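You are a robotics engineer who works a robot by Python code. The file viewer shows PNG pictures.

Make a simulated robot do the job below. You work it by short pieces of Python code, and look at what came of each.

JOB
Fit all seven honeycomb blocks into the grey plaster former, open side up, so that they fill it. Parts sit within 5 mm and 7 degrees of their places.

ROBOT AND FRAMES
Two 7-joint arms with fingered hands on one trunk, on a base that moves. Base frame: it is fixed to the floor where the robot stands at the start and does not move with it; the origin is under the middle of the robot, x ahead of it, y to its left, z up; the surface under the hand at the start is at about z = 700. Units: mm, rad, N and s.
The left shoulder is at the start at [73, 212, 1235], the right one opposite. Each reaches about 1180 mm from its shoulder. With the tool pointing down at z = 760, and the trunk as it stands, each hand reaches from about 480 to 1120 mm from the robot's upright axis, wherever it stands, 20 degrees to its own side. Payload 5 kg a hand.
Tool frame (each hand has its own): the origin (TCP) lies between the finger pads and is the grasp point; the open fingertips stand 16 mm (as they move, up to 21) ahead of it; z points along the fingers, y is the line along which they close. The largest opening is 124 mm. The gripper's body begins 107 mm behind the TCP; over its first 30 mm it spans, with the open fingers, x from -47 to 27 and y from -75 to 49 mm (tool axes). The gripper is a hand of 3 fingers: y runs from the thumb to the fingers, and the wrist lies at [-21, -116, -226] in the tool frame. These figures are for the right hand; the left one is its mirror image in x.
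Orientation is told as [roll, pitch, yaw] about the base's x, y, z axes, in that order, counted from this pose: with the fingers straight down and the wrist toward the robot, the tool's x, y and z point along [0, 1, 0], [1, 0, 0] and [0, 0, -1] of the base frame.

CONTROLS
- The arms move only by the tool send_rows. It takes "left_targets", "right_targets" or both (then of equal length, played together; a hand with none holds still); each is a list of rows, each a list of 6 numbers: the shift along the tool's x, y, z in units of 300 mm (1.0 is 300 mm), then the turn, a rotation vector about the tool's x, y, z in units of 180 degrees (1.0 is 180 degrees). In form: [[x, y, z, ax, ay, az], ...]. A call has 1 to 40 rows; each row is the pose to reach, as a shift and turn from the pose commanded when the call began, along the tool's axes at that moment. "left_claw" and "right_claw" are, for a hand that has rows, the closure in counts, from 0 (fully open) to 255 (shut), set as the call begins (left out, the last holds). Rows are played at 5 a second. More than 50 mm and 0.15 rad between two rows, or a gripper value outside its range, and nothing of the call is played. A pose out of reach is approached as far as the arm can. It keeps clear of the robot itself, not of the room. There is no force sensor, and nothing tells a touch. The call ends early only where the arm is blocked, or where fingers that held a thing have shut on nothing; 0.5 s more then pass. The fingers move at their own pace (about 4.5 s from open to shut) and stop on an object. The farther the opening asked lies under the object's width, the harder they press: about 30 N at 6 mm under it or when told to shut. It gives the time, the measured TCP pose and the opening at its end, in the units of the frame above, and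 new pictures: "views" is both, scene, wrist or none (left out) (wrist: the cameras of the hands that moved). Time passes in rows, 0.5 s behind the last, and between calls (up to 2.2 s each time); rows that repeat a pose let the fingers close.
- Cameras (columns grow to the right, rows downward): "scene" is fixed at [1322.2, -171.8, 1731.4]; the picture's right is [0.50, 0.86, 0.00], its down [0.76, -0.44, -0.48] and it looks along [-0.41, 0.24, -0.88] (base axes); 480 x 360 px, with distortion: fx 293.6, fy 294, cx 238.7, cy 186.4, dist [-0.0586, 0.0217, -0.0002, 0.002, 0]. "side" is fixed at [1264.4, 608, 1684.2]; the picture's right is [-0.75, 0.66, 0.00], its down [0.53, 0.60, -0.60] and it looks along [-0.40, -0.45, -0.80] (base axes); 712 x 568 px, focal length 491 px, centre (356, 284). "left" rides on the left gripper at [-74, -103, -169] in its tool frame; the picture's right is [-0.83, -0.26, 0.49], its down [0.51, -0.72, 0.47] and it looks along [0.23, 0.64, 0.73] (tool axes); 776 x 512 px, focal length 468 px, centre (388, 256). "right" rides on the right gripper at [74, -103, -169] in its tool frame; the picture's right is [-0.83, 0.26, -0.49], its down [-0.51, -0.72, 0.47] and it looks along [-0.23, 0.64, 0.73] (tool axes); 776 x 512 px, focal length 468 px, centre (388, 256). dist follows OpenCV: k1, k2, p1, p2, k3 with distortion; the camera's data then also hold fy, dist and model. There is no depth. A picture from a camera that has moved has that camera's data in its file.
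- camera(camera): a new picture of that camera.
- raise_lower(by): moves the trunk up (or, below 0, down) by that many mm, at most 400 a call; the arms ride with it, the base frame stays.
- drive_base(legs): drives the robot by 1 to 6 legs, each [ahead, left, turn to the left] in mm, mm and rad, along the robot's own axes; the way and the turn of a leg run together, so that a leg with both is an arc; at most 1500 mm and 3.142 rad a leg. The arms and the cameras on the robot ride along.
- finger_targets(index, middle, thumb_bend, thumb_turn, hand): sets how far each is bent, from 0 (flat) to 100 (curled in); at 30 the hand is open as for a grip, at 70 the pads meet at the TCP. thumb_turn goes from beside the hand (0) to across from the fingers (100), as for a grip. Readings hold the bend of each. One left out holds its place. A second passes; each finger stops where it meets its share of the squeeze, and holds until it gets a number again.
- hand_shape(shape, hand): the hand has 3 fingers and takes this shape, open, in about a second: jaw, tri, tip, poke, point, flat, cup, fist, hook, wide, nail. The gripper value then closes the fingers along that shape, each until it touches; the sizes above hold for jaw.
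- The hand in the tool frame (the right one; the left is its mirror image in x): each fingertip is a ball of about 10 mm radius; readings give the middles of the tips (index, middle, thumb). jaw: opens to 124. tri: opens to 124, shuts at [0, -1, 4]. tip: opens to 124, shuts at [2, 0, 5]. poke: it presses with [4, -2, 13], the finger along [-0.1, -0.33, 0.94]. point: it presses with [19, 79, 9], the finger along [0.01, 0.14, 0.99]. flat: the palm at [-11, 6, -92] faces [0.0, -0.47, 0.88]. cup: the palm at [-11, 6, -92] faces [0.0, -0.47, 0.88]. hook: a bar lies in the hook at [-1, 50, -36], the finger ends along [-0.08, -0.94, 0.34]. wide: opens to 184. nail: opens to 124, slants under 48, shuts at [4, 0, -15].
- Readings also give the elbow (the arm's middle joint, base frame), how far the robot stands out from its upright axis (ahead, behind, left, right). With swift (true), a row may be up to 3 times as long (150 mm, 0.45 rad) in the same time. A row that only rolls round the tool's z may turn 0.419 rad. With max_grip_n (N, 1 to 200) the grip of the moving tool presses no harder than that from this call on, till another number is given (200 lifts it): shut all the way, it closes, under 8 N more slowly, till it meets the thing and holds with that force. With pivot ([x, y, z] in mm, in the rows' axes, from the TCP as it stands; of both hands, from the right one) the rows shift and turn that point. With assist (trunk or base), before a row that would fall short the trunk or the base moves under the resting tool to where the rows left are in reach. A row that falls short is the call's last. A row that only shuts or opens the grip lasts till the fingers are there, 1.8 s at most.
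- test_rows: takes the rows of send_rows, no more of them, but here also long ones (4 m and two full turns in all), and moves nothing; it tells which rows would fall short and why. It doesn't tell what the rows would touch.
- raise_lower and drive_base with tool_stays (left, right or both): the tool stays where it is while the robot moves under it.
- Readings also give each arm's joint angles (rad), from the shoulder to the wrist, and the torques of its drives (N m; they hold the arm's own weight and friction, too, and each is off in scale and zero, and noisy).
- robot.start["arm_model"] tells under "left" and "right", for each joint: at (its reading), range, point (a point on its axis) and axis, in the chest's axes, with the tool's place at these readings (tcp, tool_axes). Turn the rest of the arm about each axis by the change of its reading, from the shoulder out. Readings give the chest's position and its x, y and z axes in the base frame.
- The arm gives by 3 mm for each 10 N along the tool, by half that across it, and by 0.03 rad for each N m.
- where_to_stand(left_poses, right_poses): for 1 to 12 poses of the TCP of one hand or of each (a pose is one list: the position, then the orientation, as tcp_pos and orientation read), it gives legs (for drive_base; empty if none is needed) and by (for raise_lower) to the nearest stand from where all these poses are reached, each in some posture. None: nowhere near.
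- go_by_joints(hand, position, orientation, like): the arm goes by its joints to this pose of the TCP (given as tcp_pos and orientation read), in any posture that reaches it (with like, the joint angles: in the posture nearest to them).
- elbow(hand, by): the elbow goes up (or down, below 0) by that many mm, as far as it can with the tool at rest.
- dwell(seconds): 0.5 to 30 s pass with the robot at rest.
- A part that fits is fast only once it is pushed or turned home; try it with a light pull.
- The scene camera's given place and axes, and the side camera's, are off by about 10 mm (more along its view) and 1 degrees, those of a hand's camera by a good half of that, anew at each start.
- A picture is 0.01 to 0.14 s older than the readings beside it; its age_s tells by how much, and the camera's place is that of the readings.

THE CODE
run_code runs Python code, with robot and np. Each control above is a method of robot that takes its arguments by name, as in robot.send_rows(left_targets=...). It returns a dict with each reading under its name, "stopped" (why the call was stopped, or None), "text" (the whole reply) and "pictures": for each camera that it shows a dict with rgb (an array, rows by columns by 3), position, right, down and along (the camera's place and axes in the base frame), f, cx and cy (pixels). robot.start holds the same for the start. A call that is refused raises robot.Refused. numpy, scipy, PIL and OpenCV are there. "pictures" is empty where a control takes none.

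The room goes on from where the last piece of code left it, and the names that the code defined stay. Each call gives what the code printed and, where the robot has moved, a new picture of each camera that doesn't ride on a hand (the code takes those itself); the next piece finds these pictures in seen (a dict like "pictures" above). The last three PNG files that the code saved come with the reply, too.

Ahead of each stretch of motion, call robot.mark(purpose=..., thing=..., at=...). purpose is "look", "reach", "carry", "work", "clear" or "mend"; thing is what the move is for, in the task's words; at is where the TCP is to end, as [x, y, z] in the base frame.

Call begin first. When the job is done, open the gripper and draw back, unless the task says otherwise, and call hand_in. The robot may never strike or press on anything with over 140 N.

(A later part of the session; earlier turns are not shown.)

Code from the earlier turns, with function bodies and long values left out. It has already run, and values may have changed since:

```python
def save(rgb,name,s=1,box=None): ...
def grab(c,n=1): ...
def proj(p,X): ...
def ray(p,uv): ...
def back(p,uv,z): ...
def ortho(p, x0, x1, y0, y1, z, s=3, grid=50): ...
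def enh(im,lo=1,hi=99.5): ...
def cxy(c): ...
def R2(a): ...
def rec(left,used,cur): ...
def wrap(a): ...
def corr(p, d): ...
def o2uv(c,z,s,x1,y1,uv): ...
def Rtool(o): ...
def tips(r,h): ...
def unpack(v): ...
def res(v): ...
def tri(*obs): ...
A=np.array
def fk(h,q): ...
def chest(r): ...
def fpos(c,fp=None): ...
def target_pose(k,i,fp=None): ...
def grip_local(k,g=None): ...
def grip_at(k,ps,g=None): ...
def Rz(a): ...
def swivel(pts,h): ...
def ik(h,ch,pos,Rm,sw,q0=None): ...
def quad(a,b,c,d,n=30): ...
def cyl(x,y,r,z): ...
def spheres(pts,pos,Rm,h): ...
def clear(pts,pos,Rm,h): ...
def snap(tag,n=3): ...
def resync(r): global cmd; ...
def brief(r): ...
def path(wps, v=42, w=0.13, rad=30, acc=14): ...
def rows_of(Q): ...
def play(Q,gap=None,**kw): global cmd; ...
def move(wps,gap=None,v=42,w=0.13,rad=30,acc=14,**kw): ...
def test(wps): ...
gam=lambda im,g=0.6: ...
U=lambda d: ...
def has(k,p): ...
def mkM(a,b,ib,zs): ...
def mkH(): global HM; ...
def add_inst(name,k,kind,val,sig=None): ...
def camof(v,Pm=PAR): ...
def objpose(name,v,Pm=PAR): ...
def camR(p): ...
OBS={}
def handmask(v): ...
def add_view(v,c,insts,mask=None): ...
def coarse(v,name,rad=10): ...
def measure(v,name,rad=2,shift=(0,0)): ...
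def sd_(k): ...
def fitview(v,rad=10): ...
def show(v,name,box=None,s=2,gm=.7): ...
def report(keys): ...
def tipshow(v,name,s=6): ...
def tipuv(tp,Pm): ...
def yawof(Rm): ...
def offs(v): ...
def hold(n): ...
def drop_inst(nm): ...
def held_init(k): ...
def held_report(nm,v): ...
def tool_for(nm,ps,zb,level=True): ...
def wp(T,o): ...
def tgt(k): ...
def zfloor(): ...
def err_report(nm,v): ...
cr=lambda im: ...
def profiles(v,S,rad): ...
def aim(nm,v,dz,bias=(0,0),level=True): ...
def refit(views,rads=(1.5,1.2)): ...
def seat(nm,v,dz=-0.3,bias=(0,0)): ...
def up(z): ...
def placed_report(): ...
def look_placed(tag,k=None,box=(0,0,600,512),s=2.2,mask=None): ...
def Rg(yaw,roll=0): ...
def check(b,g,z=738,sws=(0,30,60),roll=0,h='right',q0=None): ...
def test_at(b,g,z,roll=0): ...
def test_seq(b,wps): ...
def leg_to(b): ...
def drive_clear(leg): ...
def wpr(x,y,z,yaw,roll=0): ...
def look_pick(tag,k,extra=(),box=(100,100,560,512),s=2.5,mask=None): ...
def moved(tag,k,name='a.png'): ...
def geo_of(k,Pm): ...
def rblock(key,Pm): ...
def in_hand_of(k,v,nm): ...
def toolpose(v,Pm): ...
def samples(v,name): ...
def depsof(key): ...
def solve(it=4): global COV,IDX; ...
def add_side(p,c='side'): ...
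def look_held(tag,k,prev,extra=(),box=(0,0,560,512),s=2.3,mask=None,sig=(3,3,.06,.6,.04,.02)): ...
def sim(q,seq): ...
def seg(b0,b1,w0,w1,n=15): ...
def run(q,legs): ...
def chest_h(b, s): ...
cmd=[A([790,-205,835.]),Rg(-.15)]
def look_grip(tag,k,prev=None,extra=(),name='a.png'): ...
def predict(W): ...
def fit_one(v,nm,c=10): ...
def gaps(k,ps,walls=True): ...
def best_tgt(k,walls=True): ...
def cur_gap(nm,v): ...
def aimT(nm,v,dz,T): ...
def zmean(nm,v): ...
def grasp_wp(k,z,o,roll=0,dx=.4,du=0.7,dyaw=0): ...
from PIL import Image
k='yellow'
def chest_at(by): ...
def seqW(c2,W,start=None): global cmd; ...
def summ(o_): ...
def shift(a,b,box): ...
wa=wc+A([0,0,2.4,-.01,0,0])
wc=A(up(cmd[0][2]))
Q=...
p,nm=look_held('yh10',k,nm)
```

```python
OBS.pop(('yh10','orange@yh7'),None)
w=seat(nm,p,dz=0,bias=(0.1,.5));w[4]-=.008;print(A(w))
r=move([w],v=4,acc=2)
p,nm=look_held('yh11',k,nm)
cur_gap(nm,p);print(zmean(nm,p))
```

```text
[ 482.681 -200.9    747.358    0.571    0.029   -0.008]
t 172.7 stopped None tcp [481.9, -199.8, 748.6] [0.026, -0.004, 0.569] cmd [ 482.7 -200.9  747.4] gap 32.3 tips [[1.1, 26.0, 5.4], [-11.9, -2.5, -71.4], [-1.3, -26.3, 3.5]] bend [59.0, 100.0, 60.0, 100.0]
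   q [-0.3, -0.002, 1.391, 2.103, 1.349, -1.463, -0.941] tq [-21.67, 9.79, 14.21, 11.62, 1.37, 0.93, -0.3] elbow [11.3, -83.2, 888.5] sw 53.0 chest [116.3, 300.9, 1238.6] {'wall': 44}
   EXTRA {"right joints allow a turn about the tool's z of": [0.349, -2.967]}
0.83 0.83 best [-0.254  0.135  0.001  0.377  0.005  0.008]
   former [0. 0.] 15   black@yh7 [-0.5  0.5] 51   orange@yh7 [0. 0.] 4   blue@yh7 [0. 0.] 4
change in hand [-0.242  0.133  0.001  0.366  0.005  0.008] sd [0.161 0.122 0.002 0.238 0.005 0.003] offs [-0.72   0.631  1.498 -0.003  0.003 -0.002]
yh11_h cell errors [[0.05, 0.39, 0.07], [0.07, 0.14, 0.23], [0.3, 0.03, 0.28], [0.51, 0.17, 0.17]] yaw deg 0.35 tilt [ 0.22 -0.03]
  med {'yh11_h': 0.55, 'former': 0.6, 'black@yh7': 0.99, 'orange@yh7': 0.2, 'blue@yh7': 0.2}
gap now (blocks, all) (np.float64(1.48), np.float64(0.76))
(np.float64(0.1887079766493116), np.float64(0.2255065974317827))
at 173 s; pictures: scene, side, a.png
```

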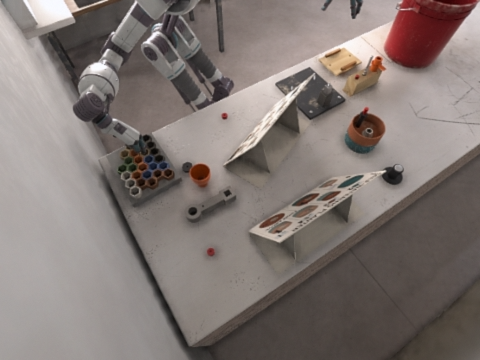

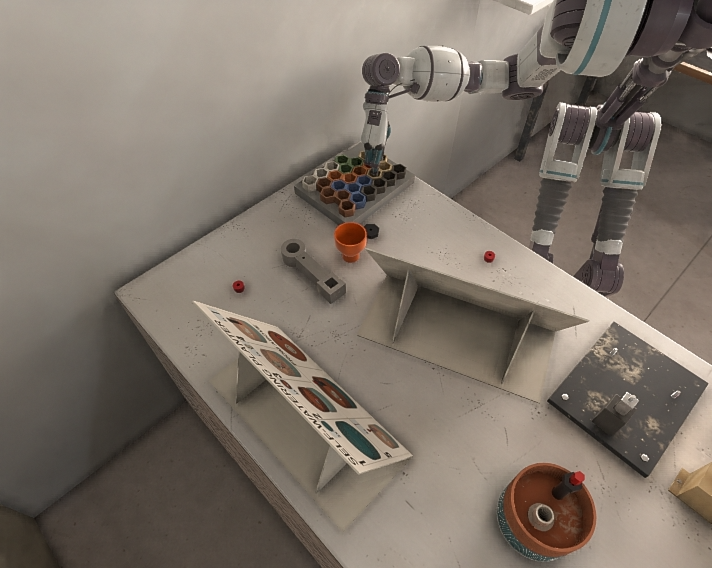

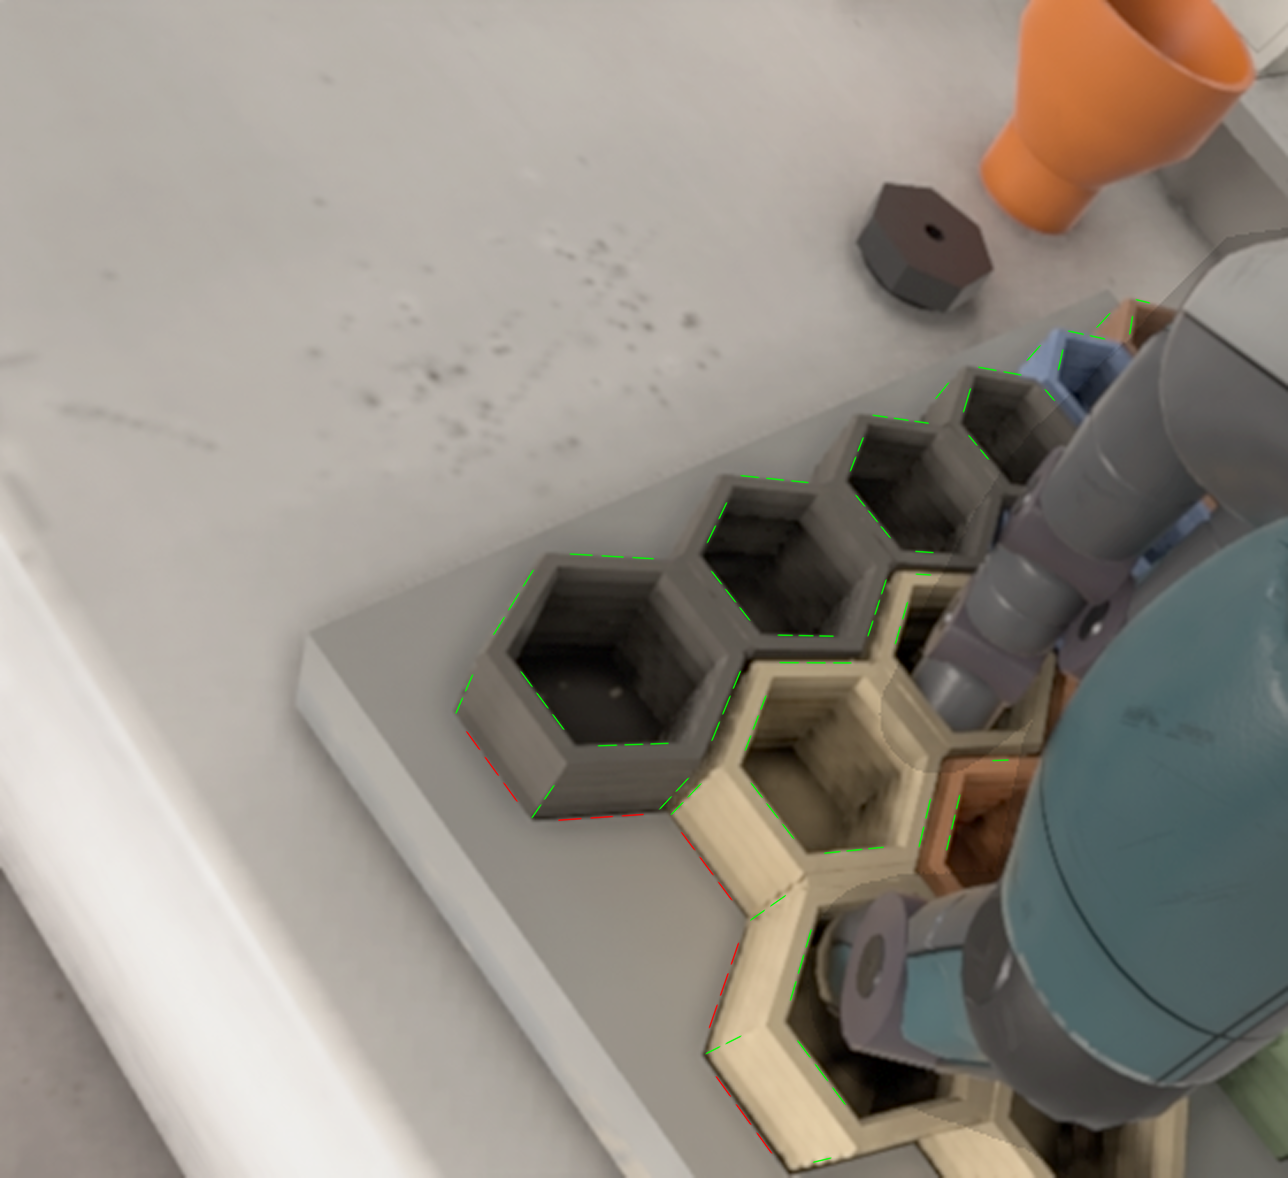

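```python
robot.mark(purpose='clear',thing='yellow honeycomb block',at=[float(cmd[0][0]),float(cmd[0][1]),800])
r=play(hold(1),gap=45)
r=move([up(800)],v=25,acc=6)
p=look_placed('yellow_done',k)
v=add_side(p);solve(2);refit([p,v]);placed_report();show(v,'b.png',(290,135,420,235),9)
for W in ([[490,-120,930,.3,0,0]],[[480,-60,950,.3,0,0]],[[500,-130,950,.1,0,0]]): test(W);predict(W)
```

```text
t 174.2 stopped None tcp [481.9, -199.8, 748.6] [0.027, -0.006, 0.575] cmd [ 482.7 -200.9  747.4] gap 45.8 tips [[0.6, 32.1, 5.0], [-12.9, -5.2, -57.7], [-0.4, -33.8, 2.9]] bend [54.0, 93.0, 55.0, 100.0]
   q [-0.3, -0.002, 1.393, 2.1, 1.354, -1.464, -0.944] tq [-19.41, 8.76, 13.7, 11.18, 1.2, 0.67, -0.33] elbow [14.7, -87.5, 889.8] sw 53.0 chest [116.3, 300.8, 1238.6] {'wall': 43}
   EXTRA {"right joints allow a turn about the tool's z of": [0.349, -2.967]}
t 175.5 stopped None tcp [482.0, -199.4, 801.3] [0.025, -0.007, 0.574] cmd [ 482.7 -200.9  800. ] gap 45.8 tips [[0.6, 32.1, 5.0], [-12.6, -3.7, -57.0], [-0.4, -33.8, 2.9]] bend [54.0, 93.0, 55.0, 100.0]
   q [-0.346, 0.033, 1.449, 2.164, 1.419, -1.501, -0.859] tq [-19.68, 9.22, 13.5, 9.81, 1.16, 0.69, -0.29] elbow [10.4, -111.9, 906.6] sw 54.0 chest [116.2, 300.9, 1238.6] {'wall': 43}
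   EXTRA {"right joints allow a turn about the tool's z of": [0.698, -2.967]}
  coarse yellow_done former [ 4.  -1.5] 15
  coarse yellow_done black@yellow_done [ 0.5 -0.5] 52
  coarse yellow_done orange@yellow_done [ 0.5 -1.5] 13
  coarse yellow_done blue@yellow_done [-1.   2.5] 6
  coarse yellow_done yellow@yellow_done [ 1.  -2.5] 36
geo [ 42.002   0.992   4.662  39.92  699.795  30.034  12.017  -0.065] +- [0.008 0.02  0.026 0.024 0.113 0.035 0.035 0.009]
o:former [ 654.611 -131.851    0.078] +- [0.089 0.091 0.   ]
black@yellow_done [[-1.48, 1.13], [-1.48, 1.16], [-1.48, 1.18], [-1.48, 1.2]] yaw -0.03
orange@yellow_done [[-0.6, 0.89], [-0.55, 0.18], [-0.5, -0.53], [-1.09, -0.93]] yaw -0.97
green@yellow_done [[1.34, 0.39], [1.68, 0.23], [1.37, 0.02]] yaw 0.51
white@yellow_done [[-0.09, -0.6], [-0.09, -0.59], [-0.09, -0.58]] yaw -0.02
blue@yellow_done [[-0.13, -0.31], [-0.09, -0.74], [-0.52, -0.13], [0.23, -0.06]] yaw 0.59
brown@yellow_done [[-0.53, -0.59], [-0.69, -0.52], [-0.83, -0.62], [-0.98, -0.54]] yaw 0.23
yellow@yellow_done [[-0.62, 1.26], [-0.6, 1.0], [-0.36, 0.88], [-0.14, 1.03]] yaw 0.36
black@yellow_done [[-1.3, 0.93], [-1.31, 1.0], [-1.31, 1.08], [-1.32, 1.15]] yaw -0.1
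orange@yellow_done [[-0.5, 0.76], [-0.45, -0.04], [-0.39, -0.85], [-1.06, -1.3]] yaw -1.1
green@yellow_done [[1.53, 0.69], [1.85, 0.54], [1.56, 0.34]] yaw 0.48
white@yellow_done [[-0.45, -0.48], [-0.46, -0.41], [-0.46, -0.35]] yaw -0.09
blue@yellow_done [[0.04, -0.33], [0.05, -0.35], [0.02, -0.32], [0.06, -0.32]] yaw 0.03
brown@yellow_done [[-0.35, -0.53], [-0.52, -0.45], [-0.68, -0.55], [-0.85, -0.47]] yaw 0.26
yellow@yellow_done [[-0.52, 1.1], [-0.5, 0.91], [-0.33, 0.82], [-0.17, 0.93]] yaw 0.26
right hand would fall short: row 6 (row 6: joint 4 at its end (1 is at the shoulder); short by 6.0 mm and 0.017 rad; the last pose is in reach with the trunk moved by 50.0 mm; with assist the robot looks for a place from which the rows are in reach)
predict [-0.37  0.07  1.58  2.52  1.35 -1.55 -0.27] sw 50 {'wall': 52}
right hand would fall short: row 5, 6, 7 (row 5: joint 4 at its end (1 is at the shoulder); short by 28.0 mm and 0.035 rad; the last pose is in reach with the trunk moved by -250.0 mm; with assist the robot looks for a place from which the rows are in reach)
predict [-0.37  0.07  1.57  2.67  1.34 -1.58 -0.13] sw 50 {'wall': 54}
right hand would fall short: row 5, 6 (row 5: joint 4 at its end (1 is at the shoulder); short by 8.0 mm and 0.017 rad; the last pose is in reach with the trunk moved by 100.0 mm; with assist the robot looks for a place from which the rows are in reach)
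predict [-0.37  0.1   1.62  2.56  1.26 -1.57 -0.05] sw 49 {'wall': 53}
at 176 s; pictures: scene, side, a.png, b.png
```

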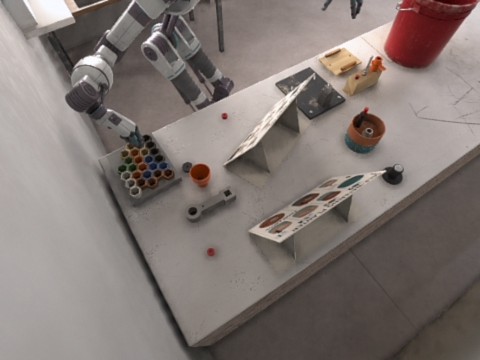

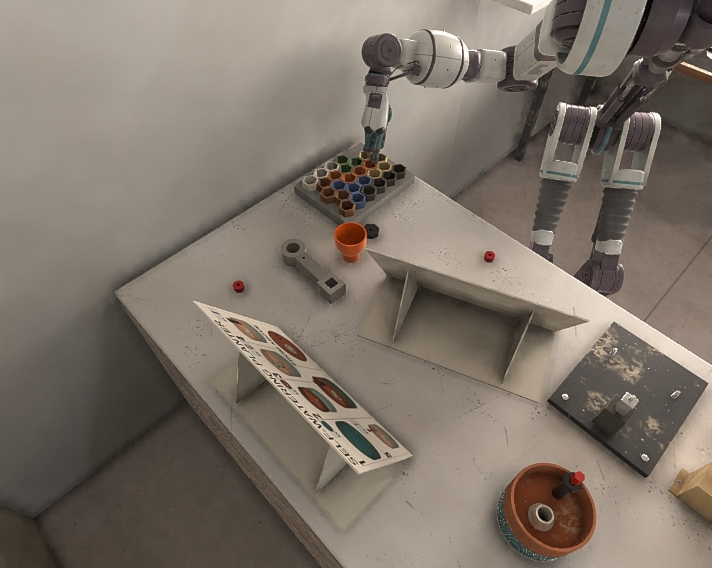

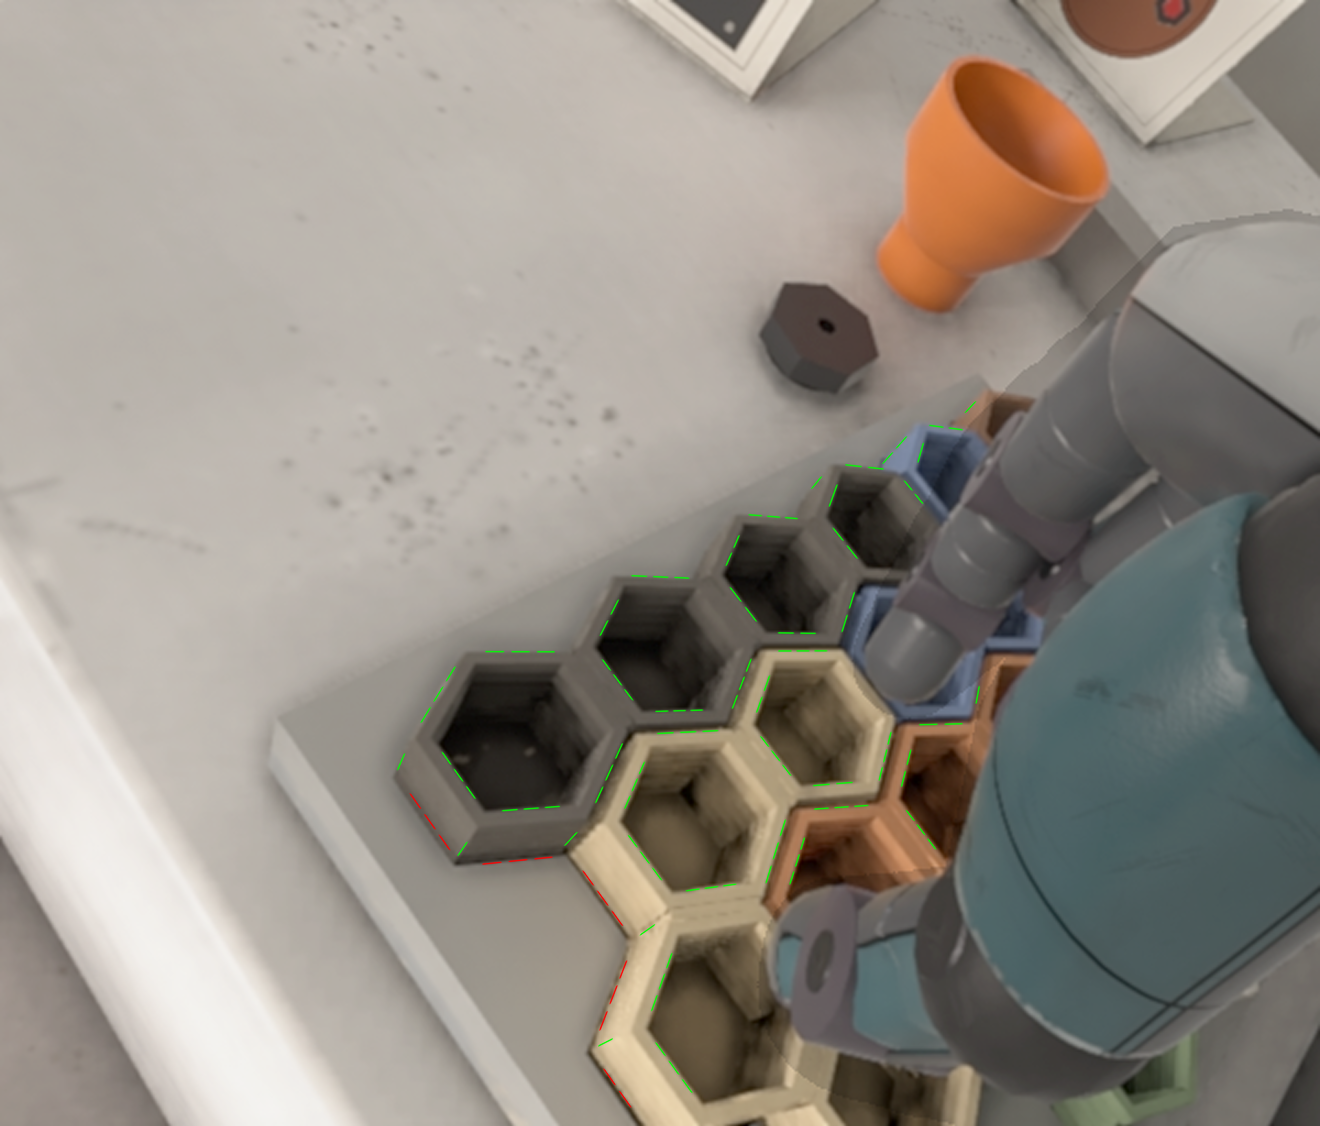

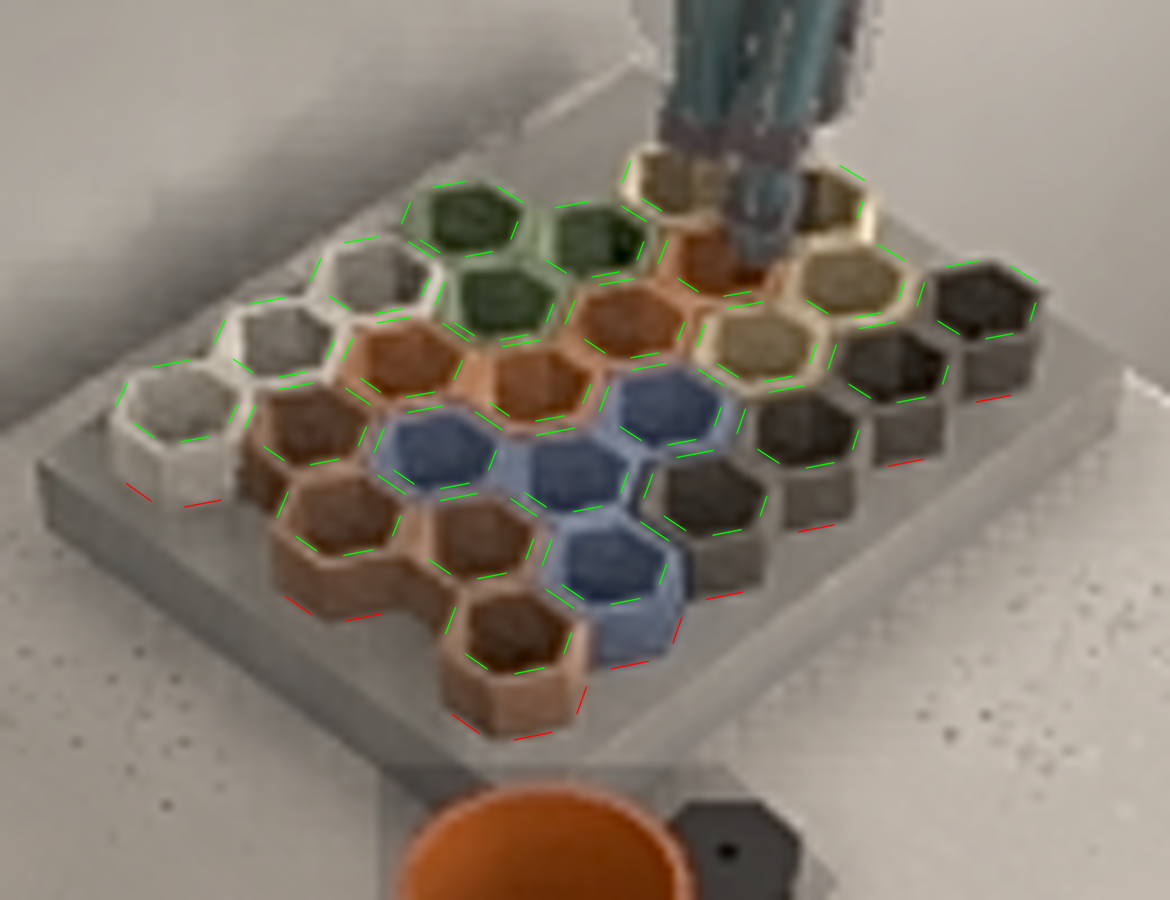

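```python
for W in ([[540,-150,950,.1,0,0]],[[570,-150,950,0,0,0]]):
    if test(W) and predict(W)>35:
        robot.mark(purpose='clear',thing='grey plaster former with its blocks',at=[float(x) for x in W[0][:3]])
        r=move(W,gap=124,v=30,acc=7,w=.09)
        break
s=grab('side',8);s2=grab('scene',8)
im=Image.new('RGB',(1400,620))
im.paste(Image.fromarray(np.asarray(s['rgb']).astype(np.uint8)).crop((285,130,425,240)).resize((770,605),Image.LANCZOS),(0,0))
im.paste(Image.fromarray(np.asarray(s2['rgb']).astype(np.uint8)).crop((100,122,190,212)).resize((620,620),Image.LANCZOS),(780,0));im.save('a.png')
Image.fromarray(robot.camera(camera='right')['pictures']['right']['rgb']).resize((1164,768),Image.LANCZOS).save('b.png')
im=Image.new('RGB',(1424,1102))
im.paste(Image.fromarray(robot.start['pictures']['side']['rgb']),(0,0));im.paste(Image.fromarray(np.asarray(s['rgb']).astype(np.uint8)),(712,0))
im.paste(Image.fromarray(robot.start['pictures']['scene']['rgb']).resize((712,534),Image.LANCZOS),(0,568));im.paste(Image.fromarray(np.asarray(s2['rgb']).astype(np.uint8)).resize((712,534),Image.LANCZOS),(712,568));im.save('c.png')
```

```text
every row is in reach
predict [-0.34  0.2   1.58  2.47  1.22 -1.58 -0.04] sw 48 {'wall': 49}
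t 177.9 stopped None tcp [539.8, -148.4, 951.4] [-0.001, -0.003, 0.102] cmd [ 540. -150.  950.] gap 117.1 tips [[1.1, 68.9, 3.4], [-12.6, -3.7, -57.0], [0.4, -72.7, 2.0]] bend [31.0, 93.0, 33.0, 98.0]
   q [-0.335, 0.201, 1.583, 2.477, 1.216, -1.585, -0.042] tq [-16.88, 10.98, 12.54, 6.37, 0.31, 1.3, -0.32] elbow [67.4, -160.7, 916.3] sw 48.0 chest [116.2, 300.8, 1238.8] {}
   EXTRA {"right joints allow a turn about the tool's z of": [0.0, -3.316]}
at 179 s; pictures: scene, side, a.png, b.png, c.png
```

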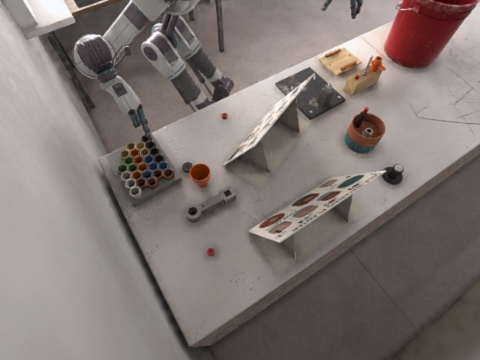

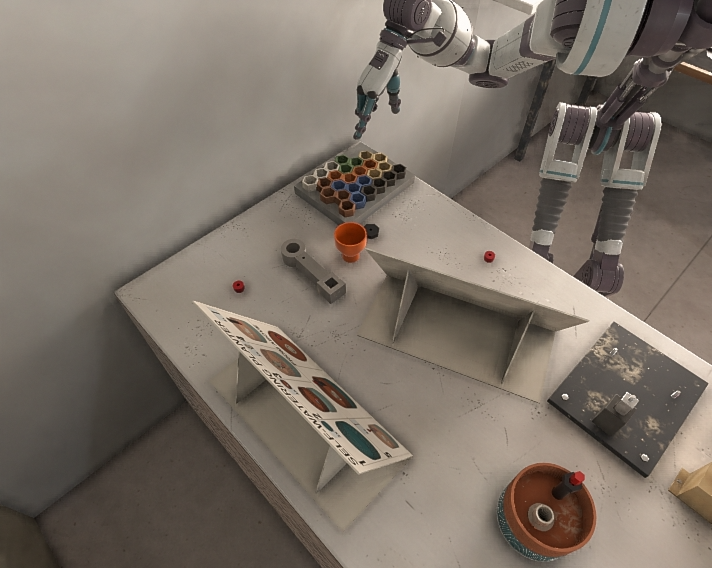

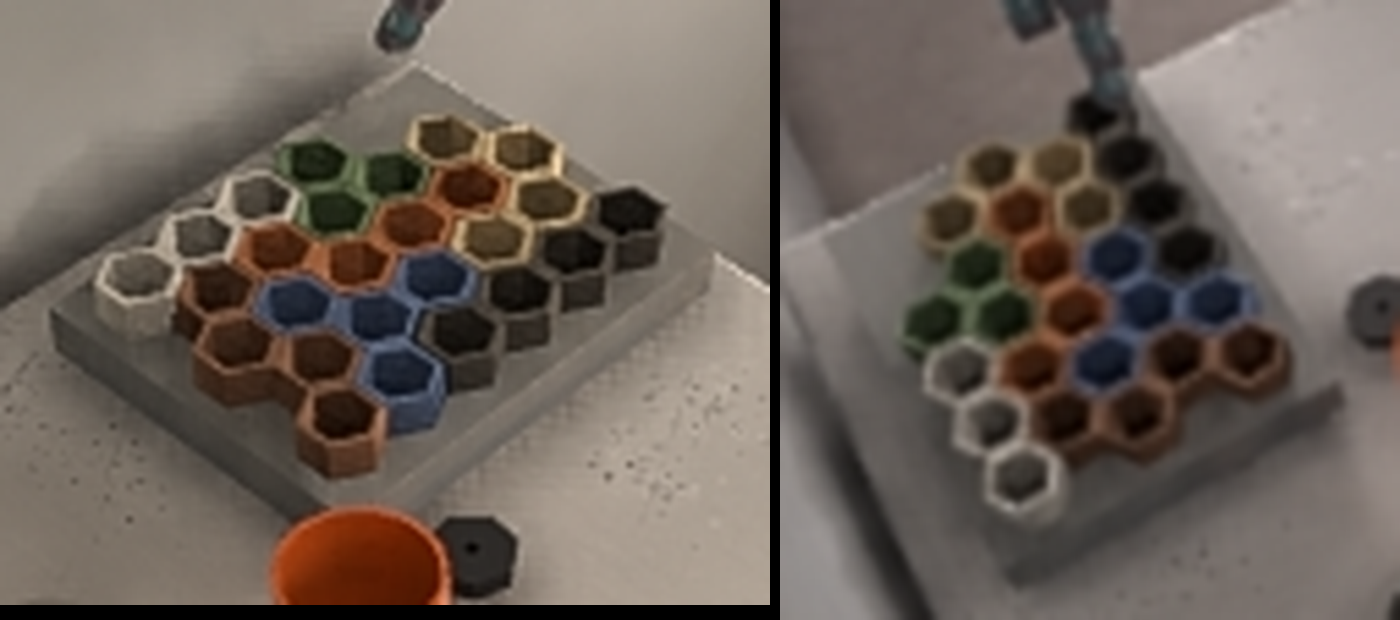

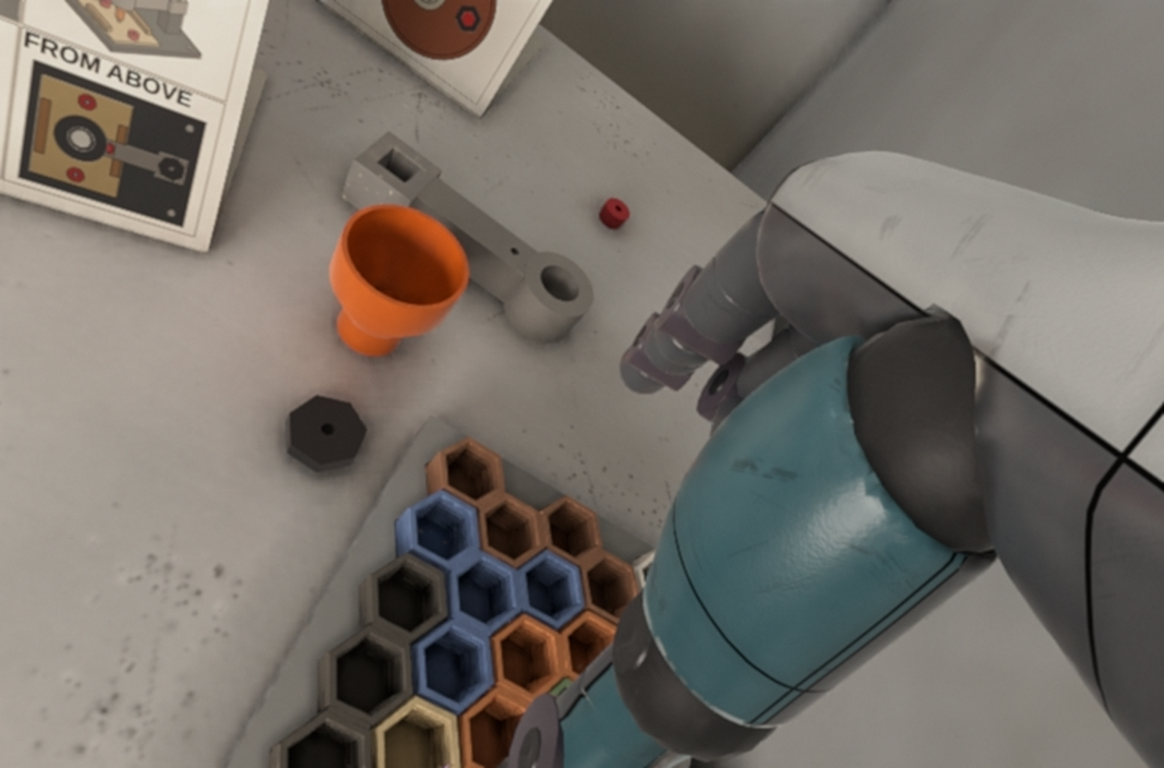

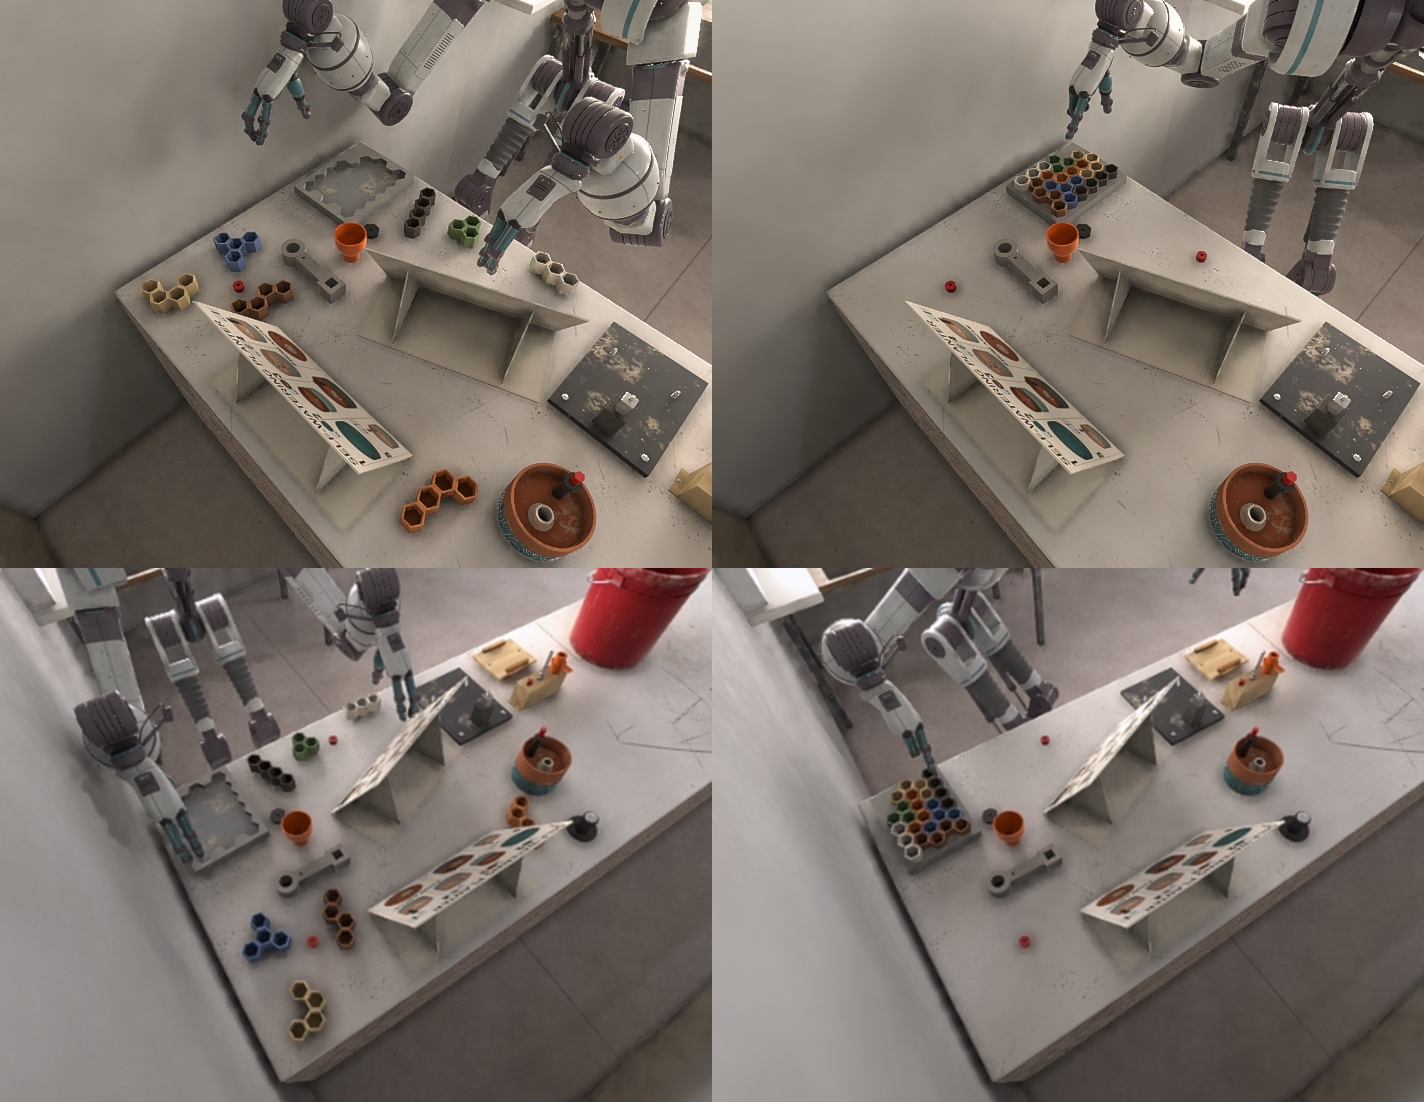

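Request:
hand_in()

```text
Handed in.
```

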